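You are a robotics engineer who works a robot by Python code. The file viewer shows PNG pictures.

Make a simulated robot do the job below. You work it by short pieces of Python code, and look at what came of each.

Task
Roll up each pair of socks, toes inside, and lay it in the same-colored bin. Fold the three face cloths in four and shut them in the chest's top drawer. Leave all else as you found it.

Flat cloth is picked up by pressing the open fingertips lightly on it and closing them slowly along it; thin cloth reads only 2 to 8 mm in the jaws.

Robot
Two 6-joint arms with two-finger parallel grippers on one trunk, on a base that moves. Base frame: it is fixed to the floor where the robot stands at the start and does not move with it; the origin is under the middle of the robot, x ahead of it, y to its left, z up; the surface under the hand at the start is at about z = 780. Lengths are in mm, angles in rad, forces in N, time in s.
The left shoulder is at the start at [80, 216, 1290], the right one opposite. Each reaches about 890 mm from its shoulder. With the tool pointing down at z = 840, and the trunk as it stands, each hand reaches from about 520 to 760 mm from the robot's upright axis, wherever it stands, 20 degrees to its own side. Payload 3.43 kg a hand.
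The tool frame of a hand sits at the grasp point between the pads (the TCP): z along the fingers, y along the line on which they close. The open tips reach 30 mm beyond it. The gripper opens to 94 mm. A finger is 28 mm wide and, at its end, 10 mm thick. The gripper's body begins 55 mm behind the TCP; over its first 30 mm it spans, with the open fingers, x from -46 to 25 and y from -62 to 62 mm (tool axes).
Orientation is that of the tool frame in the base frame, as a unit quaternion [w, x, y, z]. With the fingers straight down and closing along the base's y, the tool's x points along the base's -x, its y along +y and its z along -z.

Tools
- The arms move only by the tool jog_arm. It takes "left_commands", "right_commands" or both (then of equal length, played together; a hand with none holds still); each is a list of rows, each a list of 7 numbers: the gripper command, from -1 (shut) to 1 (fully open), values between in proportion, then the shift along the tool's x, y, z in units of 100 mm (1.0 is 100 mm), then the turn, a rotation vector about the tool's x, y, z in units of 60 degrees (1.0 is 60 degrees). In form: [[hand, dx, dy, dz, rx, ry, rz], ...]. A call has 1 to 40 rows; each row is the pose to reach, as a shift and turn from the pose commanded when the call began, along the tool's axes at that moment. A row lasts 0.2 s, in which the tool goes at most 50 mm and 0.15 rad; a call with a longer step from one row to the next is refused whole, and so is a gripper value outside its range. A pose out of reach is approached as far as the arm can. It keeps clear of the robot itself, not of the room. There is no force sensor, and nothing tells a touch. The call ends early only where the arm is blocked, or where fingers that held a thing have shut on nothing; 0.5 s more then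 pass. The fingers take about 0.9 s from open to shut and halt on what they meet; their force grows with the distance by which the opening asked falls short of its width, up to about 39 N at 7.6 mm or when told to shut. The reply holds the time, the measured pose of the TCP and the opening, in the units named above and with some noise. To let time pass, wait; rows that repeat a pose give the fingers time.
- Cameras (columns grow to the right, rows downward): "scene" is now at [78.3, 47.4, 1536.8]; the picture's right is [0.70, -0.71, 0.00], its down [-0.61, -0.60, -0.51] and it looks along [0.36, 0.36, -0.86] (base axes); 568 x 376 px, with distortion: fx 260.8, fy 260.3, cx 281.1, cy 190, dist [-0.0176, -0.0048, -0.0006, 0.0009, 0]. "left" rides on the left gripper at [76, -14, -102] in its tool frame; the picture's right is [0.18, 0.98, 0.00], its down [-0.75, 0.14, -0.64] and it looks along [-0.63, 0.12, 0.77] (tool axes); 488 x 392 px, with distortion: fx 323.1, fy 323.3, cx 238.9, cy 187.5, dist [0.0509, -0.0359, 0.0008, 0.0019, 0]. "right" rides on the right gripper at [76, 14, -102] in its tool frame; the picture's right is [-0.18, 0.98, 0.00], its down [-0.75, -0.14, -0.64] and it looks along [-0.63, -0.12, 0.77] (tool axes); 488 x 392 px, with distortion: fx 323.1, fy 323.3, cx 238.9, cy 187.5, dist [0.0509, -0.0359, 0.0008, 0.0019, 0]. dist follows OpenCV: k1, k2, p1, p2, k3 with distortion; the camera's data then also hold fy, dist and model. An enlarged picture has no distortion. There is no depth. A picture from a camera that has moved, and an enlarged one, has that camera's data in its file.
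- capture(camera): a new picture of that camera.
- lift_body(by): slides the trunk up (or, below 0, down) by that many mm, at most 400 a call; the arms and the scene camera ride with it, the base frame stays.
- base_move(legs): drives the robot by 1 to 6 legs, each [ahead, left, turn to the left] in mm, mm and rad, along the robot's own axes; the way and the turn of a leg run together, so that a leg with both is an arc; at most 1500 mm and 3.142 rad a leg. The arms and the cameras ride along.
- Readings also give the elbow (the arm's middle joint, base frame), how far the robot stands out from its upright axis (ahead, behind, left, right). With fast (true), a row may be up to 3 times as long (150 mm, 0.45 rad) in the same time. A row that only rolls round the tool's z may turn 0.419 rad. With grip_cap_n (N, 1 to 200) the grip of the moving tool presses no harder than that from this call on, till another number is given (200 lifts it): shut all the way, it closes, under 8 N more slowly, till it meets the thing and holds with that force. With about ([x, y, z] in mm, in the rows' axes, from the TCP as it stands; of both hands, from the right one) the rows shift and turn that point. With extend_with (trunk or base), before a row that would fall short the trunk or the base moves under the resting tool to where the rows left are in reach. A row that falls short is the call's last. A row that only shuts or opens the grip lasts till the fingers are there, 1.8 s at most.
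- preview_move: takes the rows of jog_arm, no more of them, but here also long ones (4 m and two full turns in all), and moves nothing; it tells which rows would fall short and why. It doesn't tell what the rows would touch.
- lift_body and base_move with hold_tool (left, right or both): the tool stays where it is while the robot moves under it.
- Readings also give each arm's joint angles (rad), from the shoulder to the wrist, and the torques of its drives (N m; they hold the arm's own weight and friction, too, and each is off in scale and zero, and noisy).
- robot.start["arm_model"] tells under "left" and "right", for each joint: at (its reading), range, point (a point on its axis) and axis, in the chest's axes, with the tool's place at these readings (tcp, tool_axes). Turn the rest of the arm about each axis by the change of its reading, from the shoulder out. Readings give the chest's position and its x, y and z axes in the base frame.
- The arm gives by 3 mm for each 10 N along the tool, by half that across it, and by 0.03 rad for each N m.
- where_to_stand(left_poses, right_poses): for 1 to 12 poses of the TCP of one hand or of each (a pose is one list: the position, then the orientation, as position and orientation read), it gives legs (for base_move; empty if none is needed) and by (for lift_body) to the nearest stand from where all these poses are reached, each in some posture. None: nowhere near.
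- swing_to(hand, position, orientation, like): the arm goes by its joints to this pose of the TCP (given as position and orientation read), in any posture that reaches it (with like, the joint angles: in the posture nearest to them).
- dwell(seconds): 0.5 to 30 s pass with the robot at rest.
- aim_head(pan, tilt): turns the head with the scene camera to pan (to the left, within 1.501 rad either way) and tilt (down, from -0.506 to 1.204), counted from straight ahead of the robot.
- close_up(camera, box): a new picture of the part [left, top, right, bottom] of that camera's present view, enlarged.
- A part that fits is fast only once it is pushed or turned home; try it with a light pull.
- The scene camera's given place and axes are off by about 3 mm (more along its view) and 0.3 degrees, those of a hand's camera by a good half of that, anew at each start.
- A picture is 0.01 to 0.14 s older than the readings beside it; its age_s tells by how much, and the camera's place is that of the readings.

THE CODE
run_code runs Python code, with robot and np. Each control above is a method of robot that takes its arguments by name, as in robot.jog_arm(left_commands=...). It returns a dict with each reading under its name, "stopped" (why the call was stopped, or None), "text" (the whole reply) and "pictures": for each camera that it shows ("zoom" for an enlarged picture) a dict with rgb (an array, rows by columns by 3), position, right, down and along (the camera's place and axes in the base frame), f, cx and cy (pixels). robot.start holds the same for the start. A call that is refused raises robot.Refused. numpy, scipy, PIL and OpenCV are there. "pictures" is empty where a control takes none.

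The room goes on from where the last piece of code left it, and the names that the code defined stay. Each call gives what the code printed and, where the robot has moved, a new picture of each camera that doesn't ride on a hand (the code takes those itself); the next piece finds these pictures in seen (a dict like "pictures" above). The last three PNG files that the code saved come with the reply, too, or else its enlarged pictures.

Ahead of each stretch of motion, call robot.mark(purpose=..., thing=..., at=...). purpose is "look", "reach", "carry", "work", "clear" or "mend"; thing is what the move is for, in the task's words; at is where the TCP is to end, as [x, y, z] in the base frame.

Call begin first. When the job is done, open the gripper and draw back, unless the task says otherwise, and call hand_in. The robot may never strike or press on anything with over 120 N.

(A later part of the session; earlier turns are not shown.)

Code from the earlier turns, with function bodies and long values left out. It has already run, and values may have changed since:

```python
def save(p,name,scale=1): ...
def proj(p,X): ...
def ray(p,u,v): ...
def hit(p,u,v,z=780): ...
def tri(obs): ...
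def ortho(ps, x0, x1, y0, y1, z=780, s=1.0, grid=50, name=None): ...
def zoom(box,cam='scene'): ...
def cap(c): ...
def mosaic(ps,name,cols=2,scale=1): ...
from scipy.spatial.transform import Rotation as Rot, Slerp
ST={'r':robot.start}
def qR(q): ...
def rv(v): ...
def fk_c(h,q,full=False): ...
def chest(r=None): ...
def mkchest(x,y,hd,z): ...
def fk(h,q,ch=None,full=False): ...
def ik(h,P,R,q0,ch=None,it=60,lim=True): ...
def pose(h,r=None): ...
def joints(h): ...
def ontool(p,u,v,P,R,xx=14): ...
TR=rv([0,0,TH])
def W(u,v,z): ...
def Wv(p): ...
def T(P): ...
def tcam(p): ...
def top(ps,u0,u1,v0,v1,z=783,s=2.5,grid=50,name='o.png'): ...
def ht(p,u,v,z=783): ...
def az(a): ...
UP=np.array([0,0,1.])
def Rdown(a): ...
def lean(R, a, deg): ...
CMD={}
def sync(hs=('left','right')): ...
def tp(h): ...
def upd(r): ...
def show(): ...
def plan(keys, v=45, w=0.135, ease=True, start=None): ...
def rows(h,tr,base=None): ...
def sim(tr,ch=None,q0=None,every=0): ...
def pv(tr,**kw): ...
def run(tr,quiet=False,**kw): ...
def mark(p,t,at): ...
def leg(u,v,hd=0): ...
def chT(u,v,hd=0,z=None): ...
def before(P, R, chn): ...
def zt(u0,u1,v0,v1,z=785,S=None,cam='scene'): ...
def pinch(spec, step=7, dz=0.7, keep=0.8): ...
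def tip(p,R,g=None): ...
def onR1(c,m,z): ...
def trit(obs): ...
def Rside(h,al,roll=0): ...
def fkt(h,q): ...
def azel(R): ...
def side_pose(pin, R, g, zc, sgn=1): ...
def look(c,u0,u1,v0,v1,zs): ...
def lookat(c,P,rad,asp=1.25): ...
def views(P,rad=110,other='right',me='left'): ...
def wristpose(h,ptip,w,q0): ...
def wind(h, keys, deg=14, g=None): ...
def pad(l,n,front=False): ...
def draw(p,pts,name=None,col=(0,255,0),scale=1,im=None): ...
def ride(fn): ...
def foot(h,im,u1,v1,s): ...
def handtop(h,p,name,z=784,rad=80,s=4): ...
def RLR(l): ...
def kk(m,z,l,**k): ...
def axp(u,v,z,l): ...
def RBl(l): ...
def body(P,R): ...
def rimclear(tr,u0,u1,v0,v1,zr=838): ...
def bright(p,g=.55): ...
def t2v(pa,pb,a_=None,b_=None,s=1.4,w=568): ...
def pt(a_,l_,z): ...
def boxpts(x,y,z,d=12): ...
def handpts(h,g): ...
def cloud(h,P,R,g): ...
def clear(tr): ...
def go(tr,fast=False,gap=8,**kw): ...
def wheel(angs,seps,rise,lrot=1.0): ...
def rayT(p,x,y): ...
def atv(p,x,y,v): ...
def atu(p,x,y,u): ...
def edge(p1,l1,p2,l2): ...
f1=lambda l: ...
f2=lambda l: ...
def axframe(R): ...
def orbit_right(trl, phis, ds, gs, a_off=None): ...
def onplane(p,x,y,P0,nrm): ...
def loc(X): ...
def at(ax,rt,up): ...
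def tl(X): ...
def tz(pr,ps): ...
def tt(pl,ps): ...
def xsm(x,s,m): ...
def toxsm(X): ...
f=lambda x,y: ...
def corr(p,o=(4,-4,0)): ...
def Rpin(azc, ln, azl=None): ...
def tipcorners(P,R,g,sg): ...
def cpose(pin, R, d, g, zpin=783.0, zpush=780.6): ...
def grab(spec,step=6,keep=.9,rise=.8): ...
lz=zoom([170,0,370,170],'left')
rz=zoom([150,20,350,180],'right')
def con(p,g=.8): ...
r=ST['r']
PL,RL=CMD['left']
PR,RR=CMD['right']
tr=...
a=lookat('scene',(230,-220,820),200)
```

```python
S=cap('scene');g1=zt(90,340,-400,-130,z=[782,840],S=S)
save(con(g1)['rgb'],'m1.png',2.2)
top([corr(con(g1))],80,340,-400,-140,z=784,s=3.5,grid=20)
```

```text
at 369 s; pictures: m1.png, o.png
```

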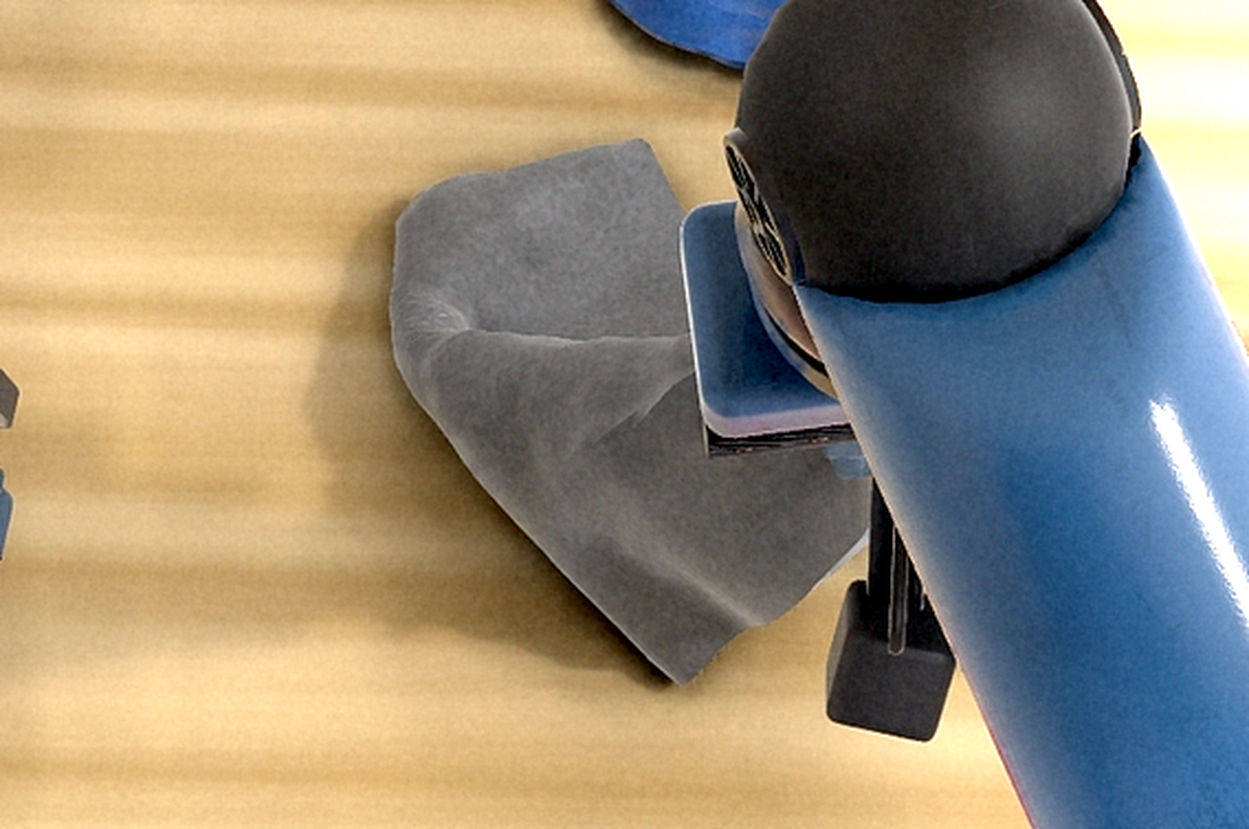

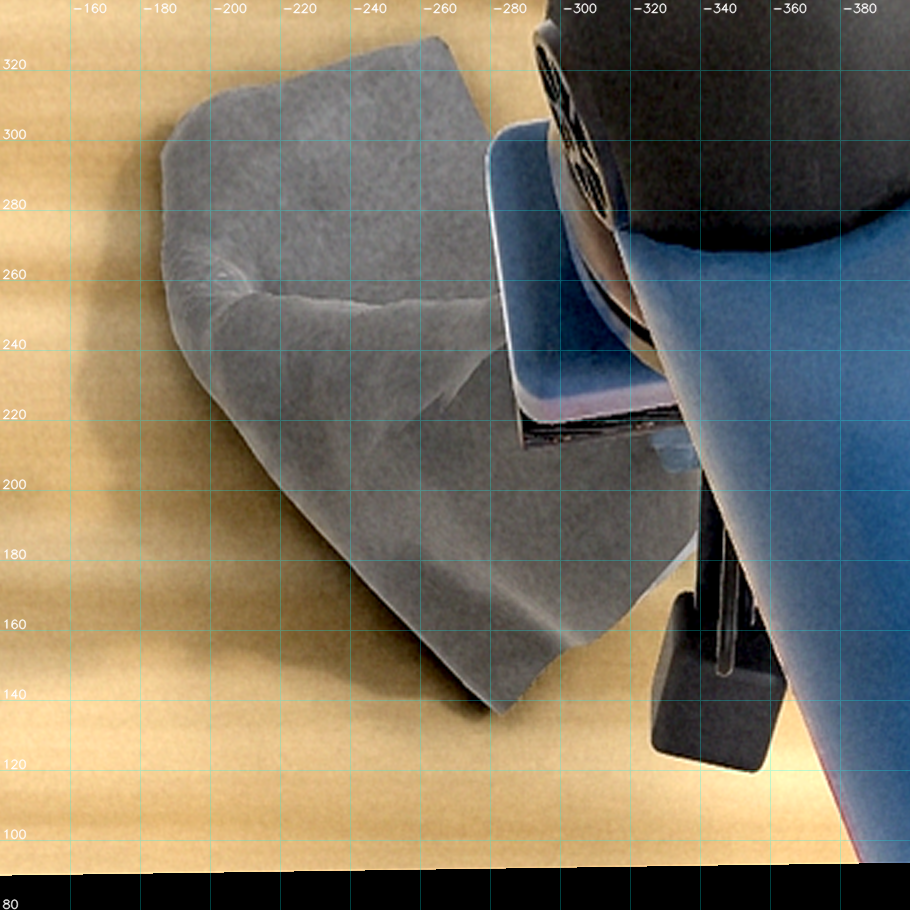

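```python
mark('mend','grey face cloth',(240,-300,1125))
tr=plan([{'left':(np.array([130,-110,915.]),Rpin(150,24),38),'right':tip((200,-318,1010),Rpin(184,26,0),0)},
         {'left':(np.array([150,-150,880.]),Rpin(125,36),38),'right':tip((255,-300,1105),Rpin(180,38,0),0)}],v=38)
if go(tr): sync()
a=lookat('scene',(260,-280,930),170);l1=cap('left');mosaic([con(a),con(l1),con(cap('right'))],'m1.png',2,1.5)
```

```text
left 8 rows; worst 0.0 min [   0.   -6.    0.  102.    2. -101.  -61.] max [  5.  -3.   0. 120.  31. -80. -12.] end [  5.  -3.   0. 102.  31. -80. -61.] elbow zmin 1036
right 8 rows; worst 0.0 min [ -30.    8.    0.  110.  -19. -104.   18.] max [ -27.   23.    0.  115.   -7. -103.   21.] end [ -30.   23.    0.  115.  -19. -103.   21.] elbow zmin 1047
hand gap min 107 at row 2 lowest {'left': 848, 'right': 934}
every row is in reach
t 371.6 stopped None chest [-329.2 -300.9 1400. ] hd 0.8
  left [ 149.7 -149.   879.8] err [-0.3  1.  -0.2] [ 0.3 -0.3  0.1] open 37.1 q [  5.  -4.   0. 102.  31. -80. -61.] tau [0.13, 7.24, 0.02, 8.03, 0.62, 0.34, 0.06]
  right [ 236.4 -299.5 1129.1] err [-0.1  0.5  0.5] [-0.1 -0.1  0.2] open 4.7 q [ -30.   23.    0.  115.  -19. -103.   21.] tau [0.02, 11.54, -0.17, 8.61, -0.39, 0.56, 0.04]
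at 372 s; pictures: scene, m1.png
```

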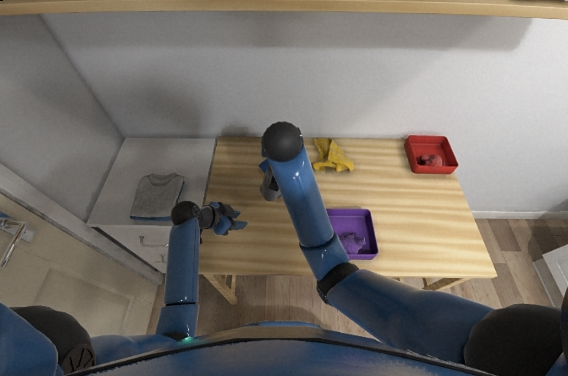

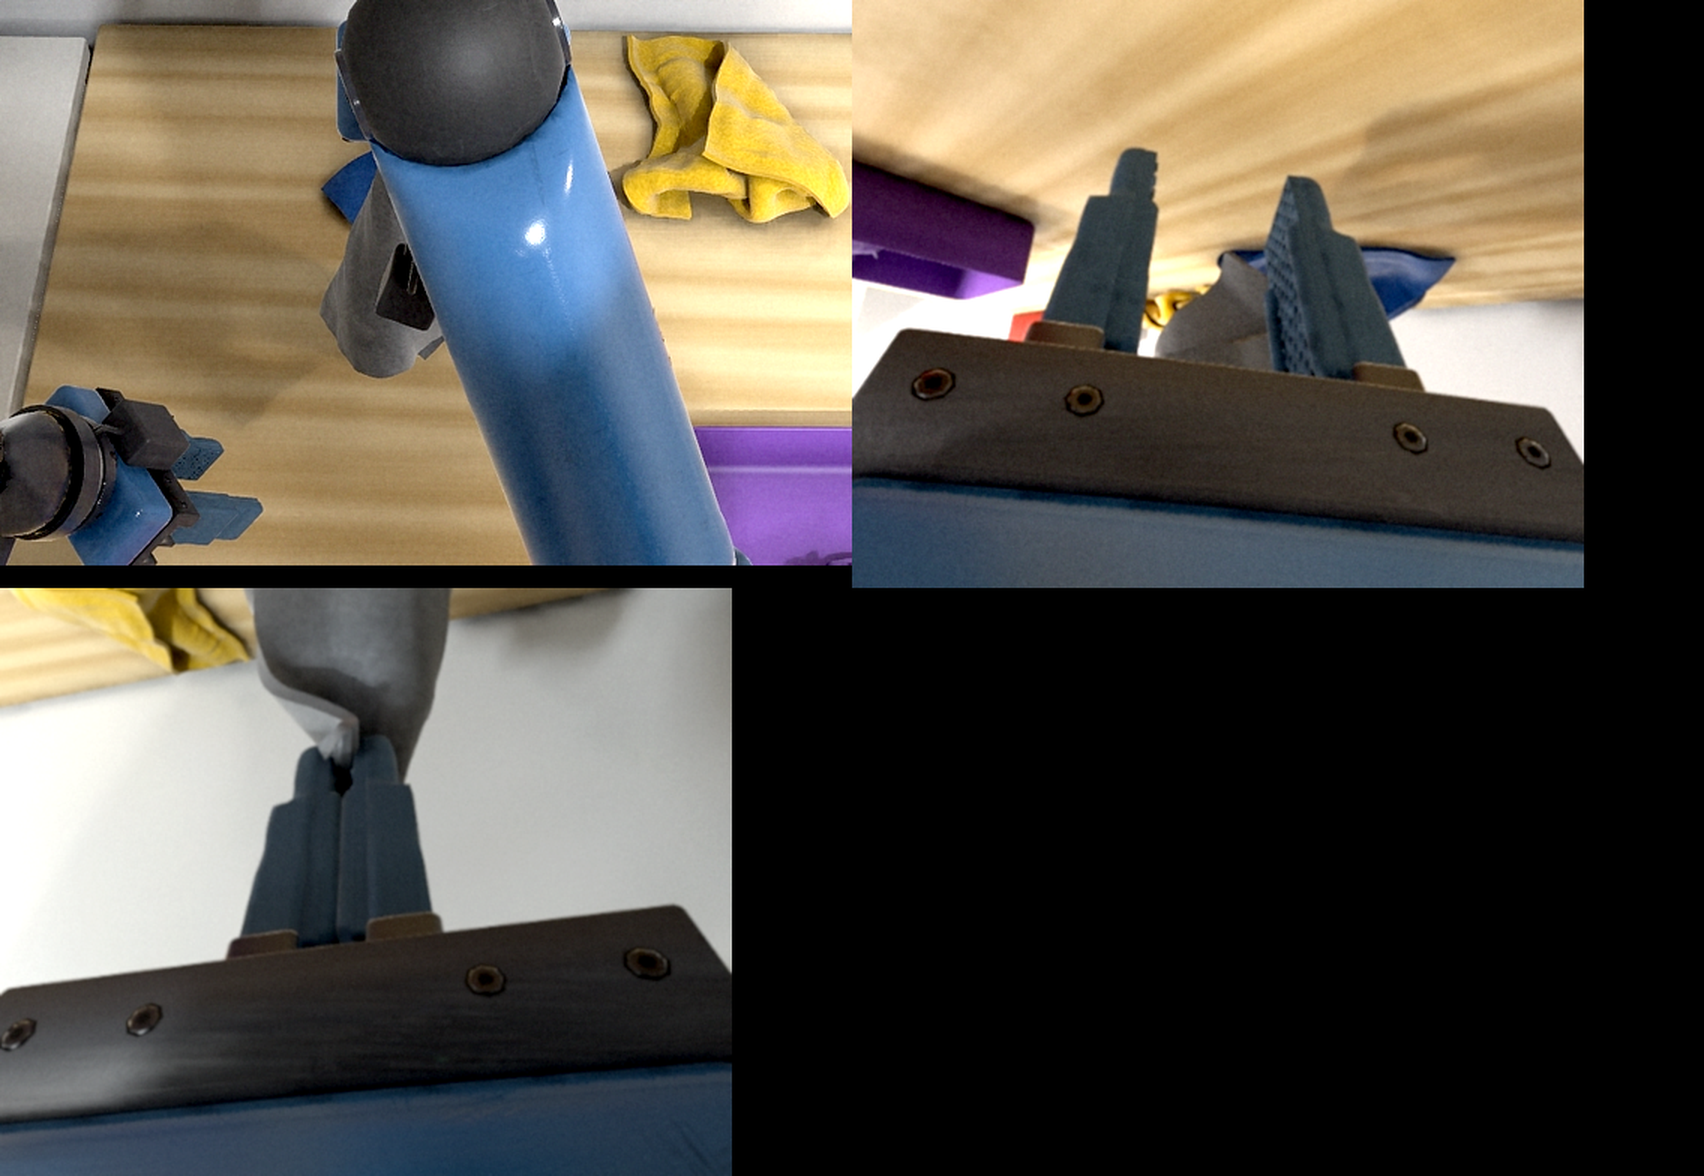

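```python
mark('look','grey face cloth',(110,-110,1040))
tr=plan([{'left':(np.array([105,-115,1040.]),Rpin(130,40),38),'right':tip((255,-290,1105),lean(Rdown(190),55,50),0)}],v=38)
if go(tr): sync()
a=lookat('scene',(260,-280,950),150);l1=cap('left');mosaic([con(a),con(l1),con(cap('right'))],'m1.png',2,1.5)
```

```text
left 7 rows; worst 0.0 min [   5.   -6.    0.  105.   31. -104.  -60.] max [ 14.  -4.   0. 132.  37. -82. -48.] end [  14.   -5.    0.  132.   37. -104.  -48.] elbow zmin 1036
right 7 rows; worst 0.0 min [ -29.   18.    0.  115.  -15. -102.   14.] max [-10.  22.   0. 118.  32. -92.  21.] end [-10.  18.   0. 115.  32. -92.  14.] elbow zmin 1067
hand gap min 175 at row 3 lowest {'left': 860, 'right': 1091}
every row is in reach
t 374.2 stopped None chest [-329.3 -300.7 1400. ] hd 0.8
  left [ 105.2 -114.2 1040.1] err [0.2 0.8 0.1] [-0.2  0.3 -0. ] open 37.1 q [  14.   -5.    0.  132.   37. -104.  -48.] tau [-0.15, 6.77, -0.01, 6.62, 0.54, 0.63, 0.04]
  right [ 241.6 -308.6 1124.2] err [-0.3  0.3 -0.1] [-0.  -0.1 -0.6] open 4.3 q [-10.  18.   0. 115.  32. -92.  15.] tau [-0.22, 11.26, -0.22, 8.63, 0.56, 0.77, -0.01]
at 375 s; pictures: scene, m1.png
```

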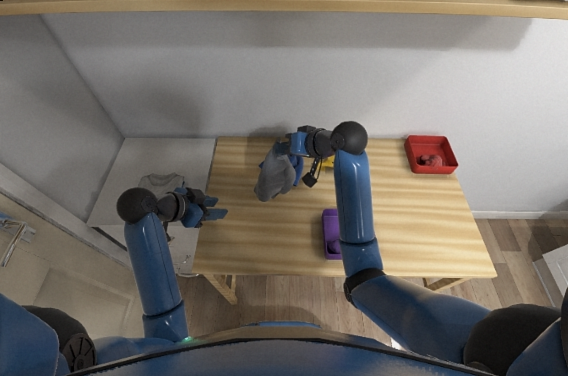

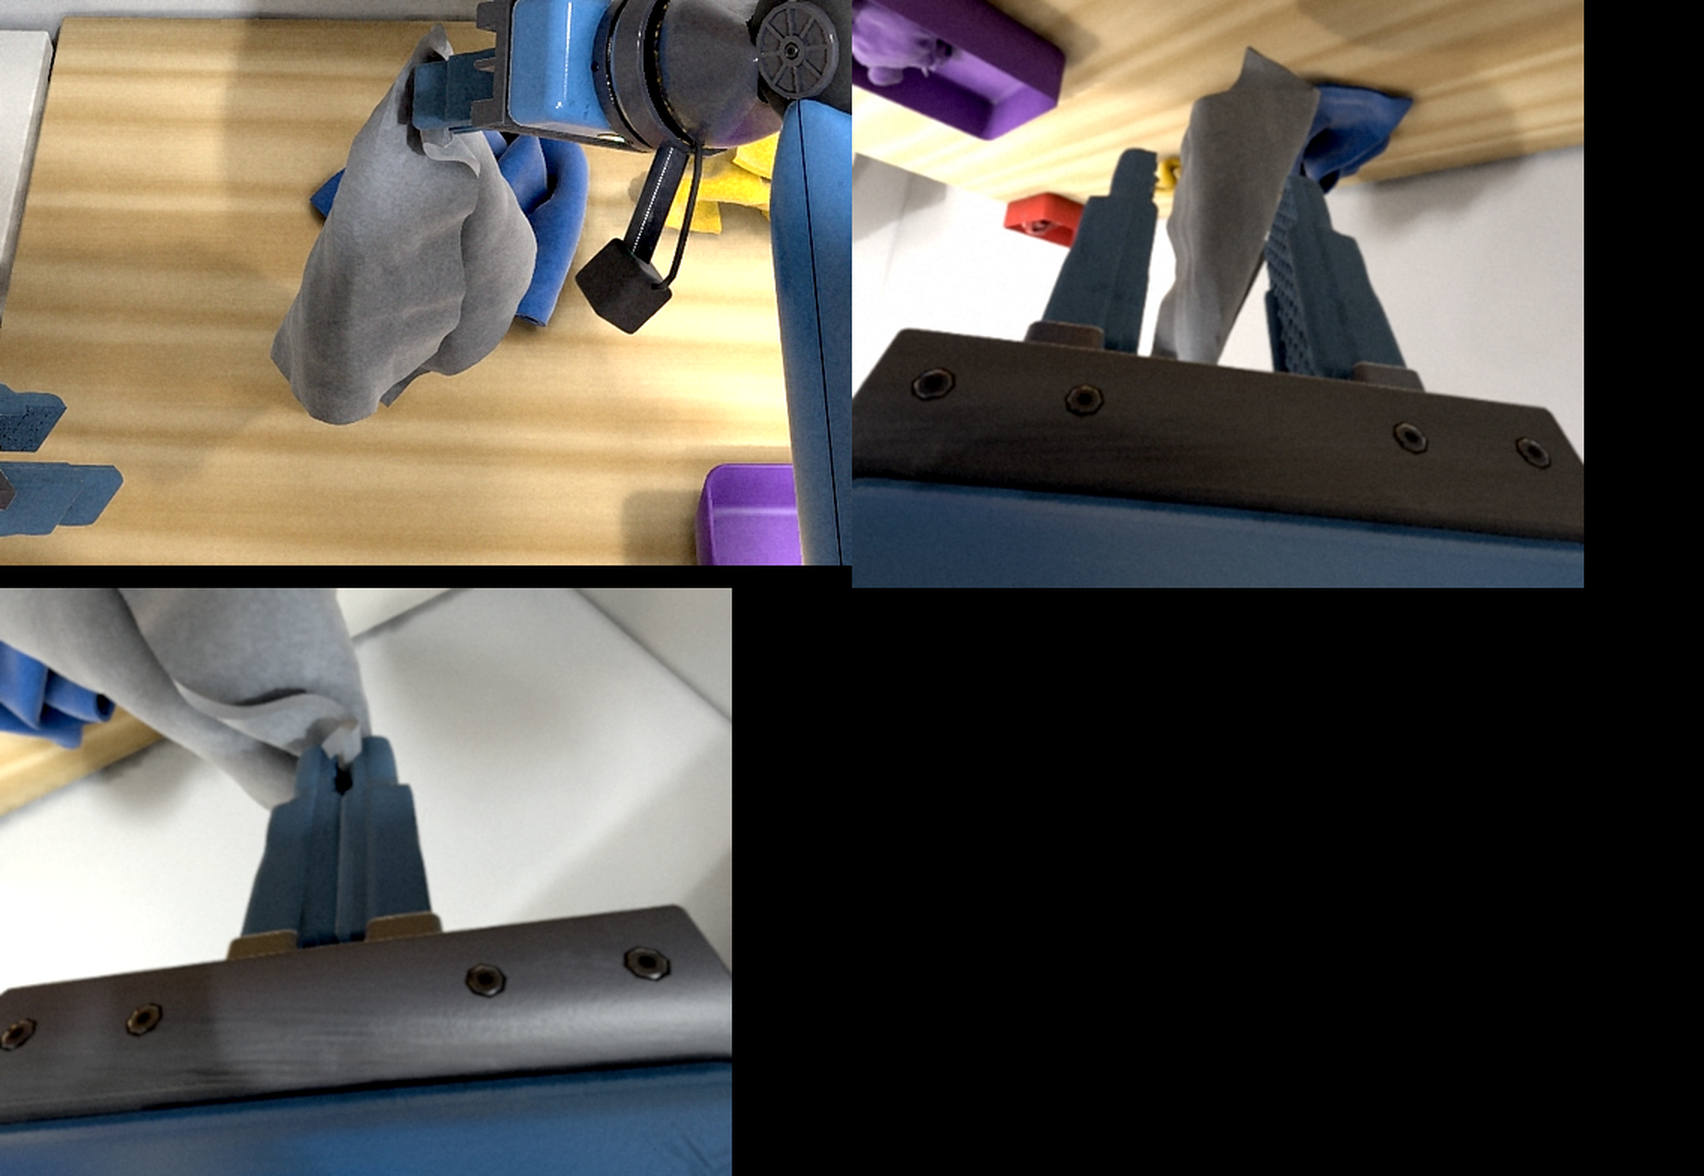

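```python
a=lookat('scene',(255,-280,920),95);l2=zoom([160,10,370,250],'left')
save(con(a)['rgb'],'m1.png',2.2);save(con(l2,.6)['rgb'],'m2.png',2.4)
ac=corr(a)
```

```text
at 378 s; pictures: m1.png, m2.png
```

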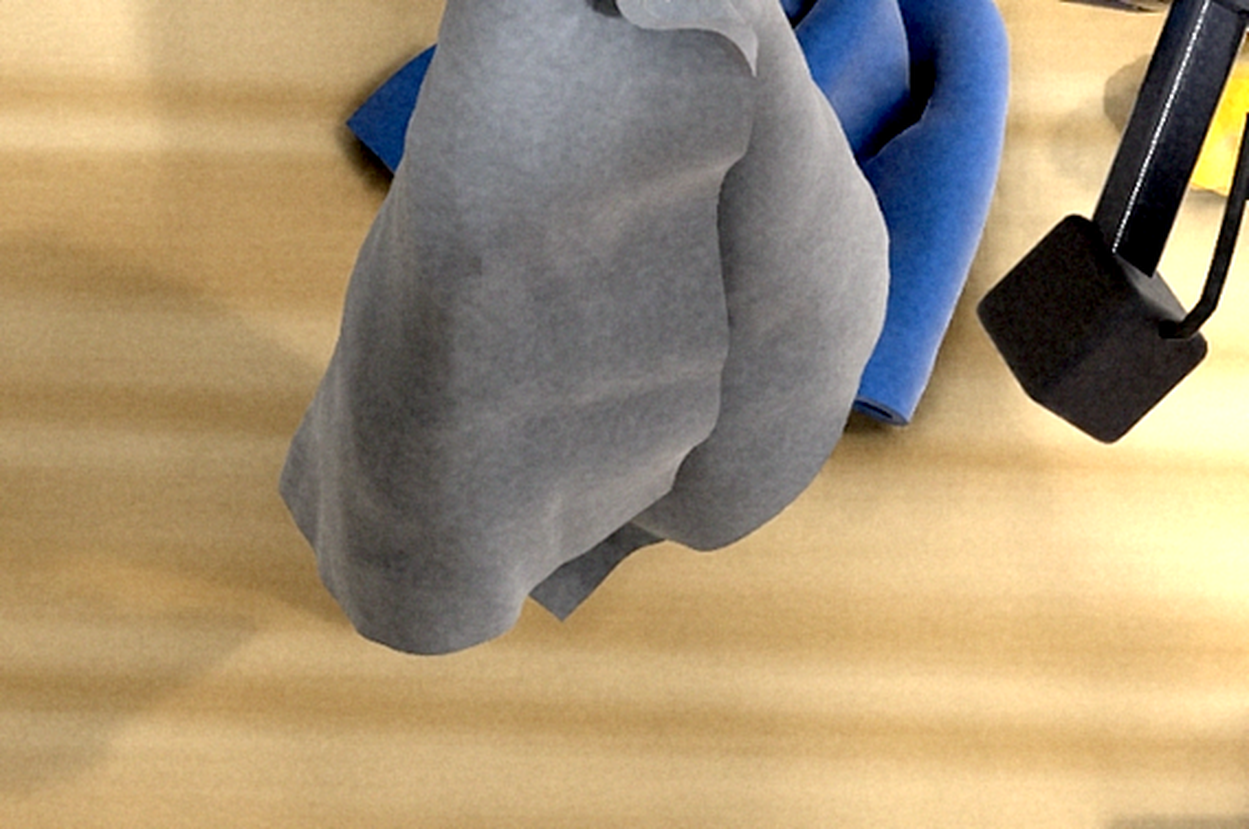

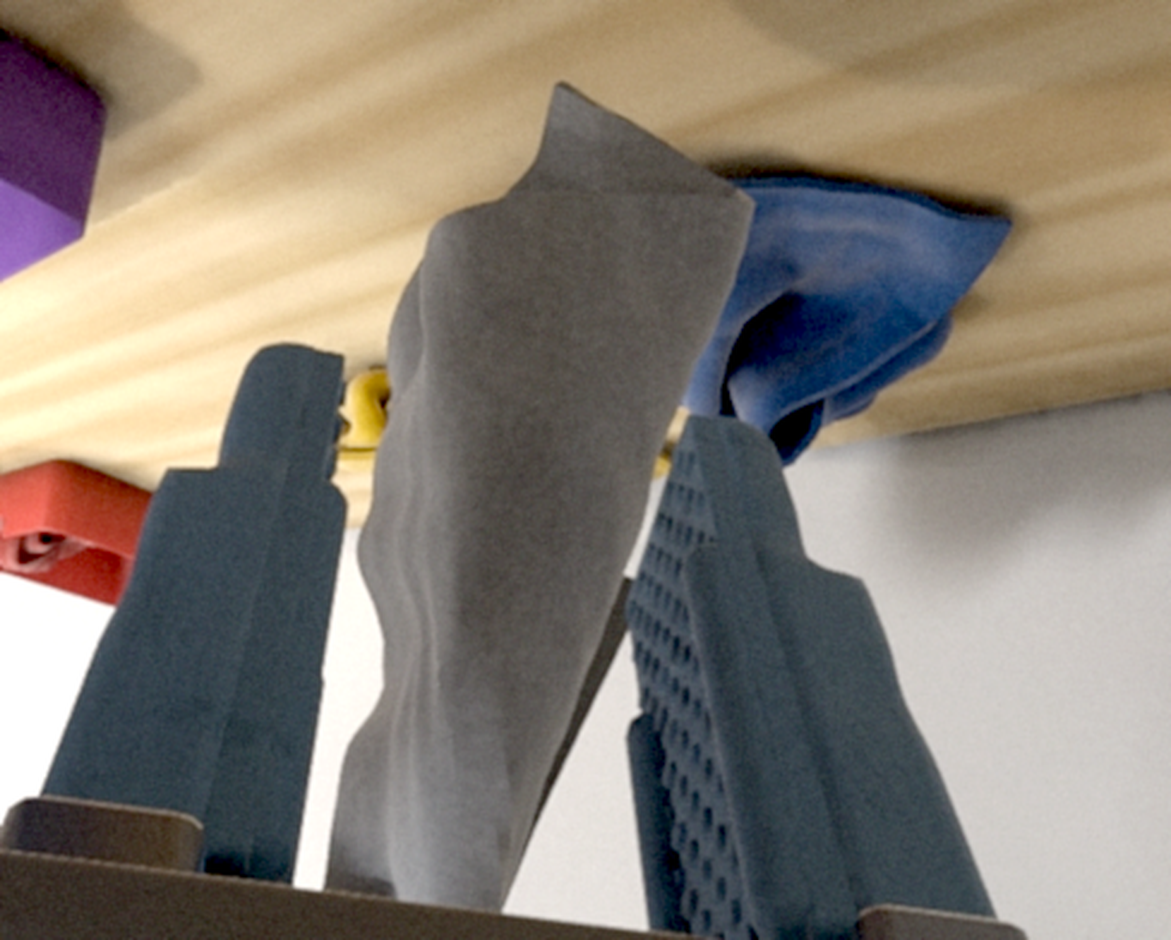

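```python
tR=CMD['right'][0]+30*CMD['right'][1][:,2]
def t2(s_,l_): return trit([(ac,s_[0]/2.2,s_[1]/2.2),(l2,l_[0]/2.4,l_[1]/2.4)])
for nm,s_,l_ in [('low',(562,620),(560,85)),('leftfold',(280,488),(752,202)),('b1',(350,622),(620,192)),('b2',(430,655),(500,200)),('b3',(515,625),(437,225)),('e1',(660,492),(420,400)),('e2',(722,385),(392,620)),('lobe',(700,550),(392,330)),('lobe2',(888,270),(360,545))]:
    X,e=t2(s_,l_);print(nm,X.round(),e[0],round(np.linalg.norm(X-tR)))
f1=lambda l:[(x/2.2,y/2.2) for x,y in l];f2=lambda l:[(x/2.4,y/2.4) for x,y in l]
print(edge(ac,f1([(320,570),(350,622),(390,648),(430,655),(480,645),(515,625),(530,592)]),l2,f2([(752,202),(620,192),(500,200),(437,225),(422,280),(425,370)])))
```

```text
low [ 266. -266.  816.] 1.1 290
leftfold [ 270. -198.  874.] 2.8 249
b1 [ 232. -217.  882.] 7.2 236
b2 [ 217. -238.  889.] 3.8 226
b3 [ 220. -259.  890.] 0.1 220
e1 [ 244. -290.  919.] 5.6 186
e2 [ 243. -299.  979.] 14.7 127
lobe [ 240. -300.  898.] 4.0 208
lobe2 [ 281. -343.  949.] 0.7 167
[(array([ 236., -212.,  887.]), 0.2), (array([ 216., -222.,  897.]), 0.1), (array([ 206., -232.,  902.]), 0.0), (array([ 204., -241.,  904.]), 0.2), (array([ 212., -251.,  896.]), 0.9), (array([ 220., -259.,  890.]), 0.1), (array([ 221., -263.,  903.]), 0.0)]
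at 378 s; pictures: none, as the robot has not moved
```

```python
mark('mend','grey face cloth',(215,-375,905))
tr=plan([{'left':(np.array([60,-20,1010.]),Rpin(150,30),38),'right':tip((225,-205,1070),lean(Rdown(185),20,38),0)},
         {'left':(np.array([40,20,990.]),Rpin(165,24),38),'right':tip((150,-190,985),Rpin(185,24,10),0)},
         {'left':(np.array([40,20,980.]),Rpin(170,22),38),'right':tip((95,-225,905),Rpin(195,12,10),0),'v':32},
         {'left':(np.array([45,-20,965.]),Rpin(175,18),38),'right':tip((150,-305,870),Rpin(208,12,10),0),'v':30},
         {'left':(np.array([55,-80,945.]),Rpin(178,14),38),'right':tip((225,-385,868),Rpin(215,14,15),0),'v':30}],v=38)
print(rimclear(tr['right'],-1e4,-1e4+1,0,1))
if go(tr): sync()
a=lookat('scene',(200,-250,820),180);l1=cap('left');mosaic([con(a),con(l1),con(cap('right'))],'m1.png',2,1.5)
```

```text
101.66181722371073
left 18 rows; worst 0.0 min [   0.  -14.    0.  129.    1. -106.  -48.] max [  30.   -6.    0.  135.   36. -102.   -3.] end [   0.  -13.    0.  129.    1. -102.   -3.] elbow zmin 1036
right 18 rows; worst 0.0 min [ -45.    8.    0.   92.  -14. -102.  -20.] max [-15.  20.   0. 115.  25. -90.  35.] end [-15.  13.   0.  92.  -0. -90. -20.] elbow zmin 1046
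hand gap min 100 at row 7 lowest {'left': 913, 'right': 864}
every row is in reach
t 382.4 stopped None chest [-329.5 -300.6 1400. ] hd 0.8
  left [ 55.4 -80.1 944.6] err [ 0.4 -0.1 -0.4] [ 0.1 -0.4  0.1] open 37.1 q [   0.  -13.    0.  129.    1. -101.   -3.] tau [0.38, 3.66, 0.04, 7.54, 0.05, 0.37, 0.02]
  right [ 218.1 -387.1  897.2] err [ 0.1 -0.3  0.1] [0.1 0.2 0.4] open 4.3 q [-14.  13.   0.  92.   0. -90. -20.] tau [0.08, 9.86, -0.25, 9.8, 0.07, 0.3, -0.06]
at 382 s; pictures: scene, m1.png
```

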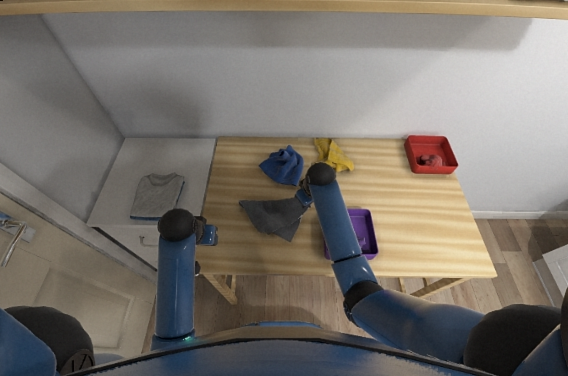

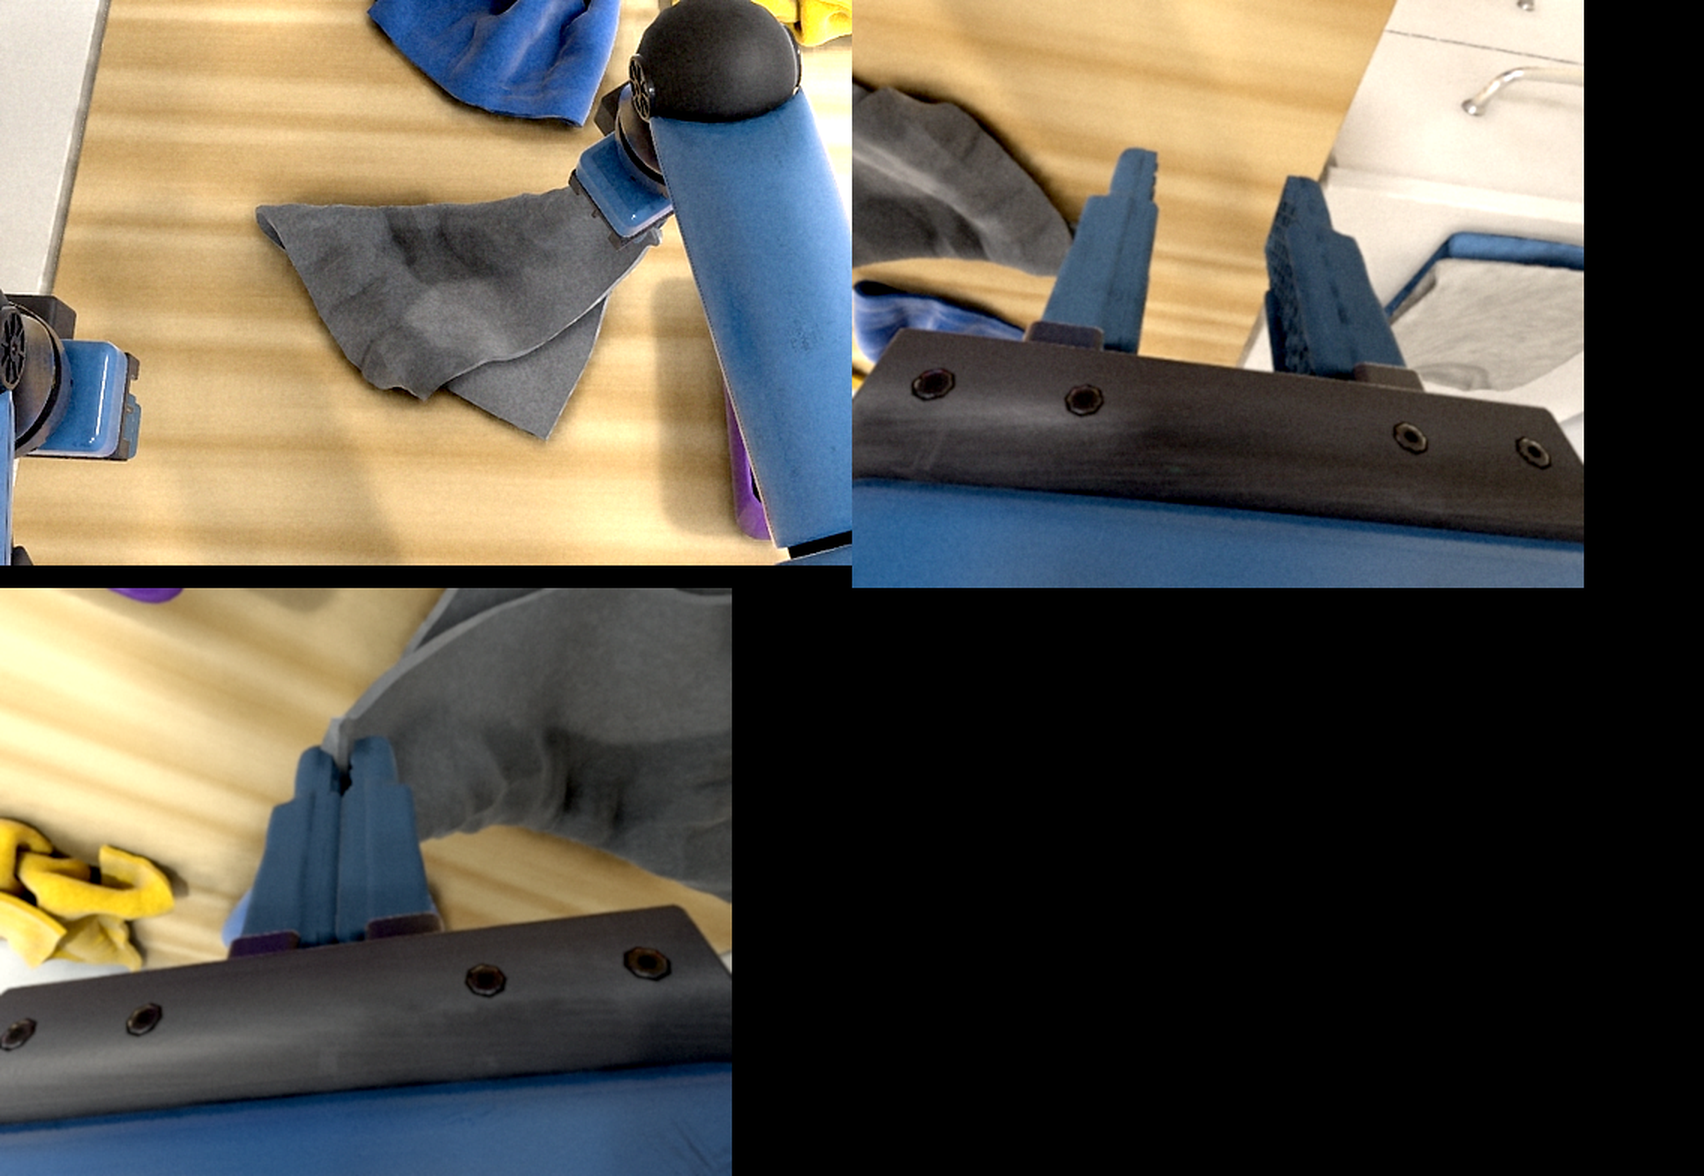

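```python
S=cap('scene');g1=zt(80,280,-400,-120,z=[782,800],S=S)
save(con(g1)['rgb'],'m1.png',2.2)
top([corr(con(g1))],70,290,-400,-110,z=785,s=3.5,grid=20)
l2=zoom([0,30,170,200],'left');save(con(l2,.6)['rgb'],'m2.png',1.8)
```

```text
at 382 s; pictures: m1.png, o.png, m2.png
```

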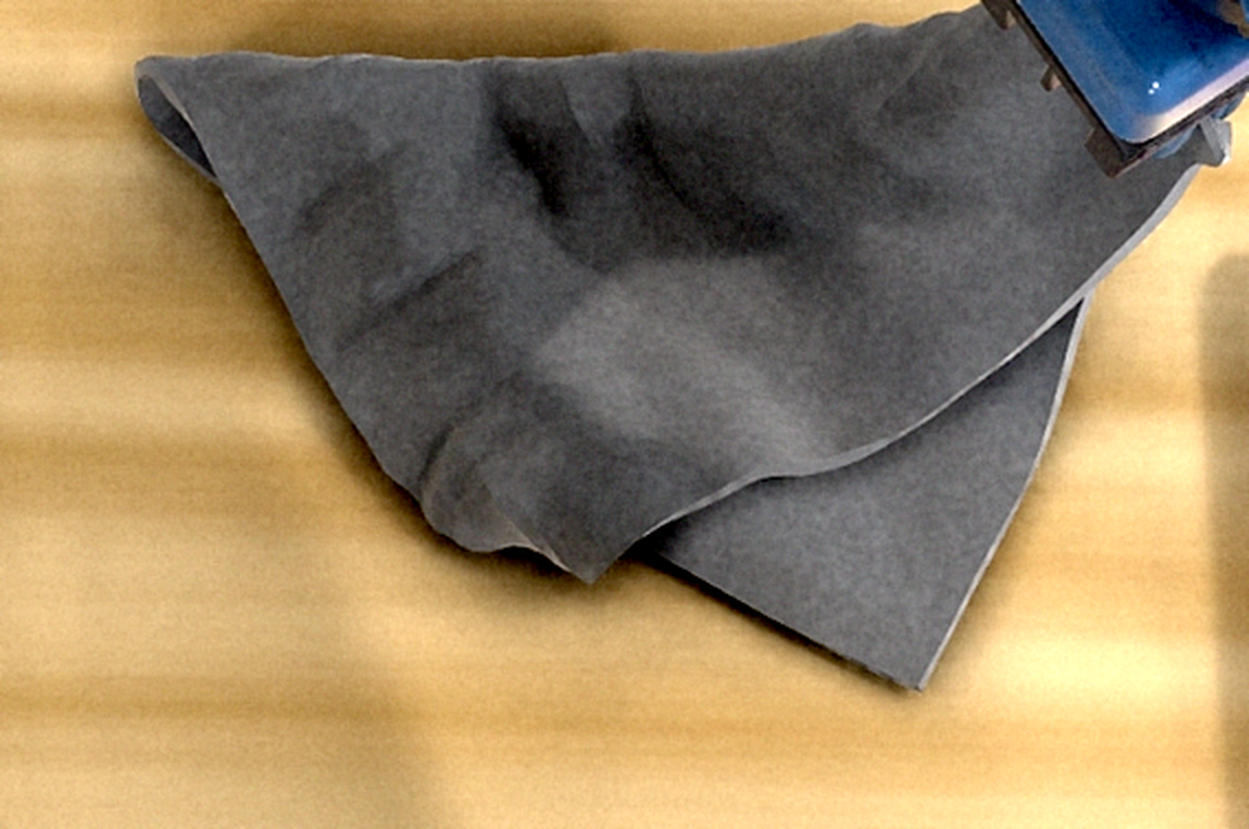

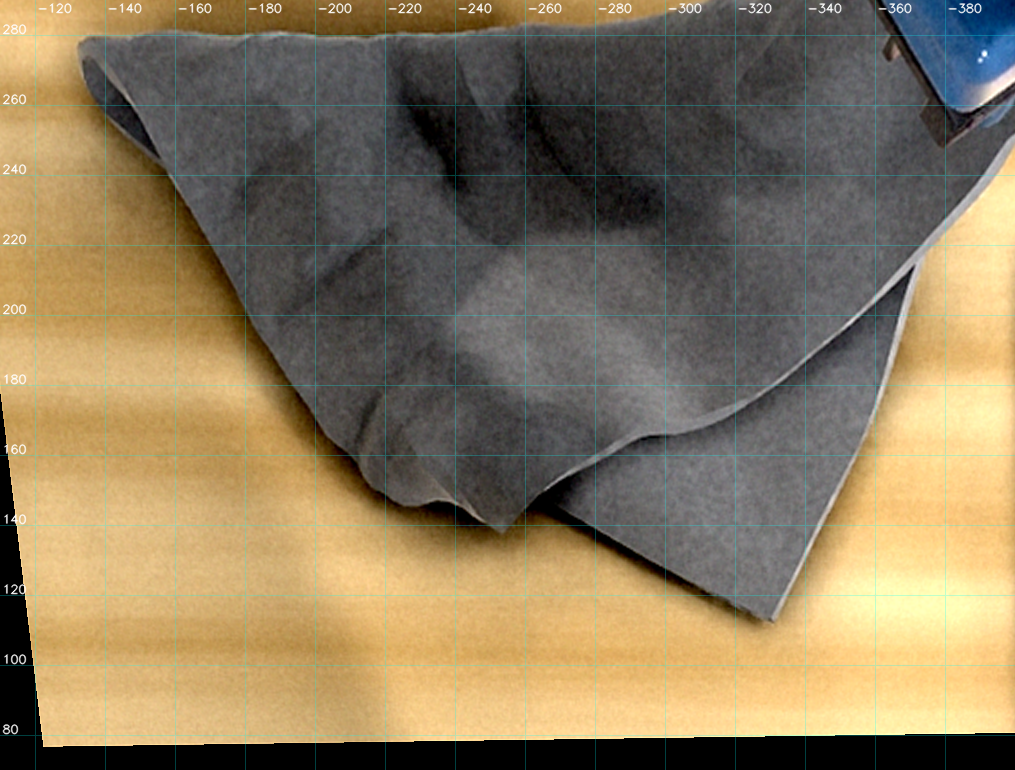

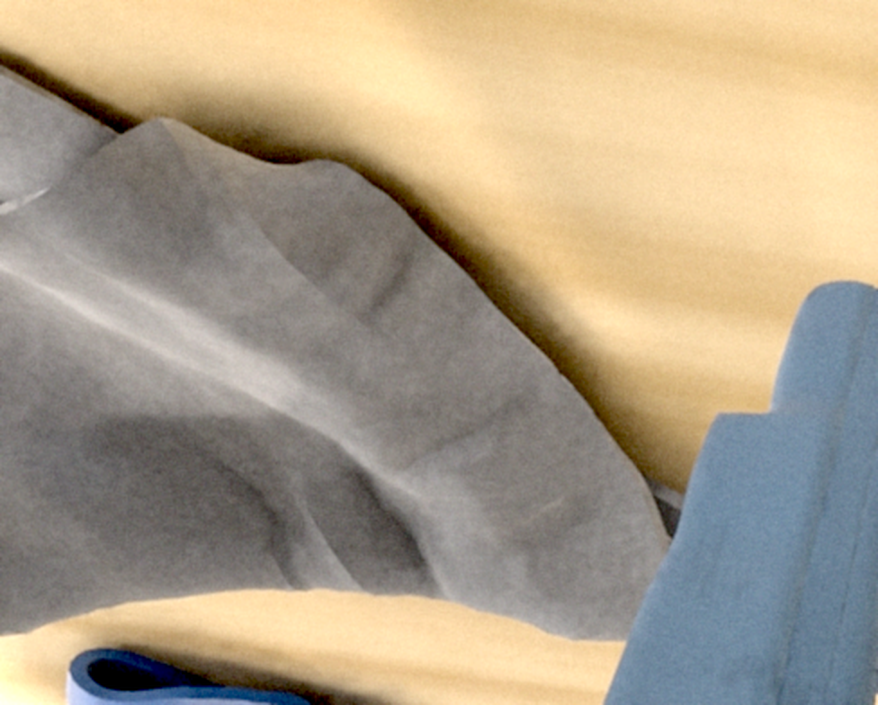

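```python
tR=CMD['right'][0]+30*CMD['right'][1][:,2]
dL=az(-26);pin=np.array([112,-331.])+27*az(-25)[:2]+17*az(64)[:2]
K=cpose(pin,Rdown(244),dL,38,783.6,781.0);pre=(K[0]+UP*32,K[1],38)
for t_,R_ in [(tR,lean(Rdown(270),90,25)),((245,-390,870),lean(Rdown(270),110,30)),((255,-395,870),lean(Rdown(270),120,35))]:
    R2=tip(t_,R_,0);q,e,er=ik('right',Wv(R2[0]),TR@R2[1],joints('right'));print(np.degrees(q).round(),round(e,1),end=' ');clear({'left':[pre],'right':[R2]})
q,e,er=ik('left',Wv(K[0]),TR@K[1],joints('left'));print(np.degrees(q).round(),e)
```

```text
[ -3.  19.   0.  80.  25. -96. -83.] 0.0 hand gap min 20 at row 0 lowest {'left': 812, 'right': 862}
[  -1.   30.    0.   61.   29. -100.  -86.] 0.0 hand gap min 56 at row 0 lowest {'left': 812, 'right': 861}
[  1.  40.   0.  42.  30. -99. -89.] 0.0 hand gap min 81 at row 0 lowest {'left': 812, 'right': 860}
[-33.  12.   0.  78.  -0. -86.  96.] 0.020807119199128265
at 382 s; pictures: none, as the robot has not moved
```

```python
R2=tip((240,-390,866),lean(Rdown(265),110,28),0)
Lm=Slerp([0,1],Rot.from_matrix([CMD['left'][1],K[1]]))(.6).as_matrix()
tr=plan([{'left':(np.array([85,-240,900.]),Lm,38),'right':R2},{'left':pre,'right':R2}],v=40)
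mark('reach','grey face cloth',K[0])
if go(tr): sync(['left'])
l1=cap('left');mosaic([con(l1)],'m1.png',1,1.5)
handtop('left',con(l1),'o.png',z=784,rad=60,s=6)
```

```text
left 12 rows; worst 0.0 min [ -33.  -13.    0.   84.   -4. -104.    2.] max [ -2.  12.   0. 128.  -0. -92.  96.] end [-33.  12.   0.  84.  -0. -92.  96.] elbow zmin 1036
right 12 rows; worst 0.0 min [ -13.   13.    0.   63.    3. -100.  -80.] max [ -1.  29.   0.  91.  27. -90. -24.] end [  -1.   29.    0.   63.   27. -100.  -80.] elbow zmin 1056
hand gap min 49 at row 11 lowest {'left': 812, 'right': 858}
every row is in reach
t 385.4 stopped None chest [-329.4 -300.7 1400. ] hd 0.8
  left [ 124.5 -318.1  844.8] err [-0.5 -0.2  0.6] [-0.3  0.1  0.1] open 37.1 q [-33.  12.   0.  84.  -0. -92.  96.] tau [0.0, 11.82, 0.08, 7.77, 0.03, 0.17, 0.04]
  right [ 244.8 -403.3  892.8] err [ 0.  -0.1  0.3] [ 0.   0.1 -0.2] open 4.3 q [  -1.   28.    0.   64.   27. -100.  -80.] tau [-0.08, 13.77, -0.14, 9.61, 0.62, -0.15, 0.0]
at 385 s; pictures: scene, m1.png, o.png
```

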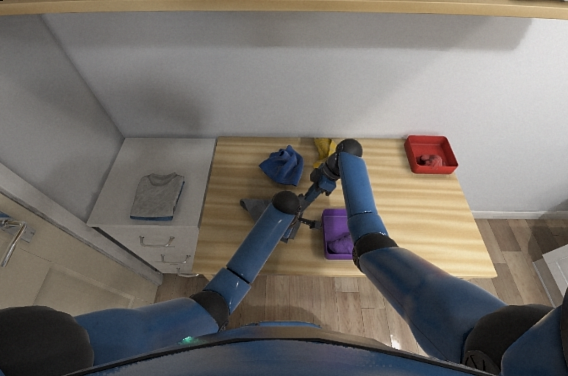

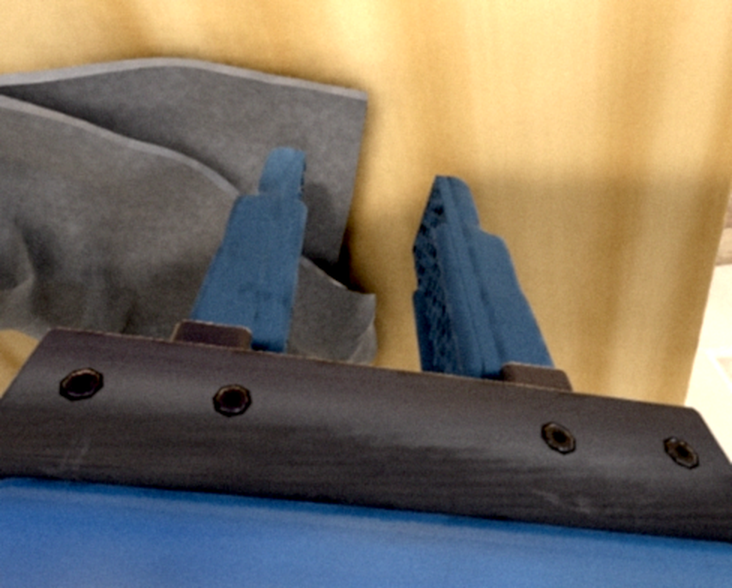

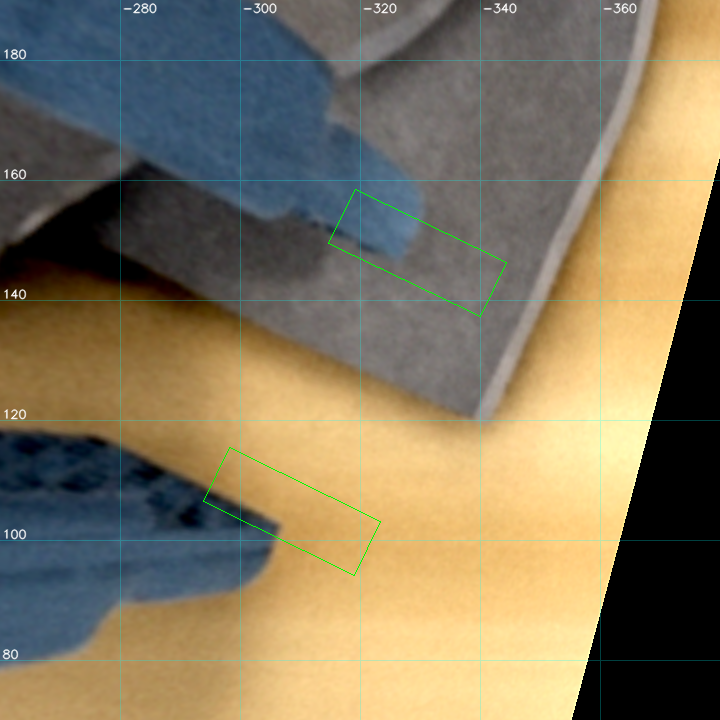

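```python
pin=np.array([120.5,-340.])+27*az(-25)[:2]+16*az(65)[:2]
K=cpose(pin,Rdown(245),az(-25),38,783.4,780.8)
go(plan([{'left':(K[0]+UP*10,K[1],38),'v':20},{'left':K,'v':7}]))
run(grab({'left':az(-25)},rise=1.2))
l1=zoom([130,20,380,220],'left');mosaic([con(l1)],'m1.png',1,1.5)
```

```text
left 4 rows; worst 0.0 min [-33.  13.   0.  75.  -1. -90.  97.] max [-33.  14.   0.  81.  -0. -85.  98.] end [-33.  14.   0.  75.  -1. -85.  98.] elbow zmin 1055
hand gap min 47 at row 0 lowest {'left': 780}
every row is in reach
t 386.5 stopped None chest [-329.4 -300.7 1400. ] hd 0.8
  left [ 133.5 -328.9  812.5] err [ 0.8 -0.9  0.5] [ 0.1  0.2 -0.1] open 37.1 q [-34.  15.   0.  75.  -1. -85.  98.] tau [-0.57, 10.95, -0.01, 6.77, 0.03, -0.03, 0.07]
  right [ 244.8 -403.3  892.8] err [ 0.  -0.1  0.3] [ 0.   0.1 -0.2] open 4.3 q [  -1.   28.    0.   64.   27. -100.  -80.] tau [0.03, 13.73, -0.27, 9.08, 0.65, -0.15, 0.0]
t 388.8 stopped None chest [-329.4 -300.9 1400. ] hd 0.8
  left [ 145.1 -334.   813.9] err [-0.2 -0.1 -0.3] [-0.1  0.2 -0.1] open 3.9 q [-33.  17.   0.  72.  -0. -85.  97.] tau [0.0, 13.57, 0.08, 7.02, -0.08, 0.16, 0.07]
  right [ 244.9 -403.5  892.8] err [ 0.1 -0.3  0.3] [ 0.   0.1 -0.2] open 4.3 q [  -1.   28.    0.   64.   27. -100.  -80.] tau [0.08, 13.59, -0.22, 9.43, 0.66, -0.16, 0.0]
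at 389 s; pictures: scene, m1.png
```

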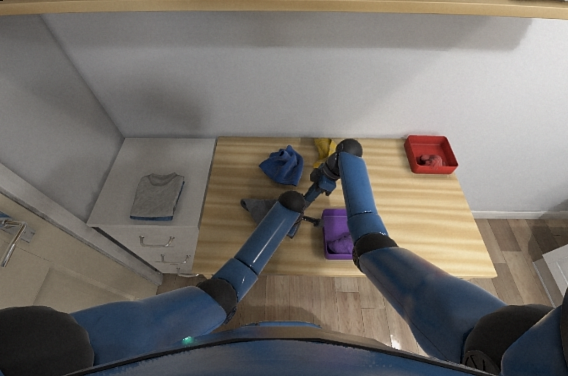

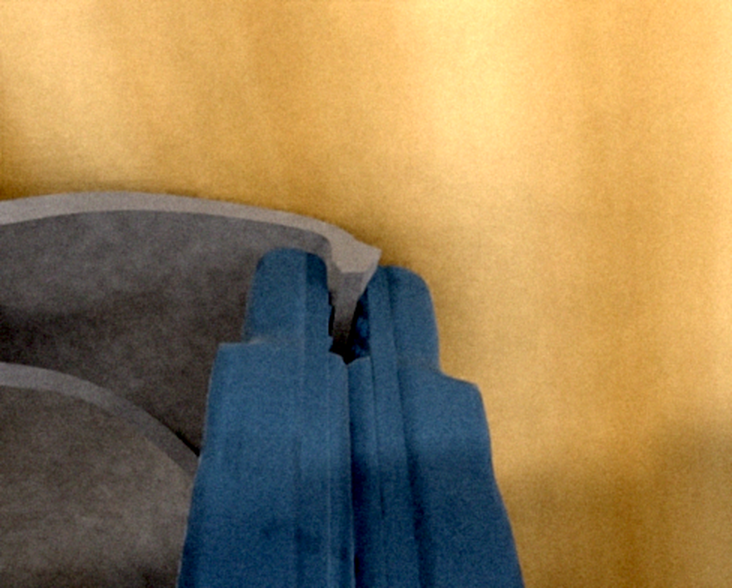

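```python
tr=plan([{'left':tip((135,-305,830),lean(Rdown(235),0,4),0),'right':tip((245,-385,895),lean(Rdown(265),100,24),0),'v':25},
         {'left':tip((150,-215,930),lean(Rdown(210),0,14),0),'right':tip((240,-340,965),lean(Rdown(265),50,20),0)},
         {'left':tip((225,-115,1075),lean(Rdown(182),0,30),0),'right':tip((225,-275,1075),lean(Rdown(265),5,30),0)}],v=38)
print([round(np.linalg.norm(l[0]+30*l[1][:,2]-r[0]-30*r[1][:,2])) for l,r in zip(tr['left'],tr['right'])])
mark('carry','grey face cloth',(210,-195,1100))
if go(tr): sync()
a=lookat('scene',(235,-195,950),150);mosaic([con(a),con(cap('left')),con(cap('right'))],'m1.png',2,1.5)
```

```text
[139, 147, 152, 154, 156, 157, 158, 158, 158, 157, 159, 160]
left 12 rows; worst 0.0 min [ -33.    5.    0.   75.   -6. -110.    5.] max [ -6.  16.   0. 125.  -1. -87.  95.] end [  -6.   15.    0.  125.   -3. -110.    5.] elbow zmin 1043
right 12 rows; worst 0.0 min [ -32.   19.    0.   66.  -14. -108.  -79.] max [  -2.   28.    0.  113.   26. -100.  -60.] end [ -32.   22.    0.  113.  -14. -108.  -60.] elbow zmin 1069
hand gap min 38 at row 10 lowest {'left': 792, 'right': 863}
every row is in reach
t 391.7 stopped None chest [-329. -301. 1400.] hd 0.8
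  left [ 211.3 -116.2 1100.8] err [ 1.3 -1.2 -0.2] [-0.1  0.1  0.2] open 3.9 q [  -6.   15.    0.  125.   -3. -110.    6.] tau [-0.35, 11.5, -0.05, 6.5, -0.26, 0.76, 0.04]
  right [ 210.3 -275.8 1100.6] err [ 0.3  0.5 -0.4] [ 0.   0.1 -0.1] open 4.3 q [ -32.   23.    0.  113.  -14. -108.  -60.] tau [0.91, 11.3, -0.03, 8.22, -0.36, 0.51, -0.03]
at 392 s; pictures: scene, m1.png
```

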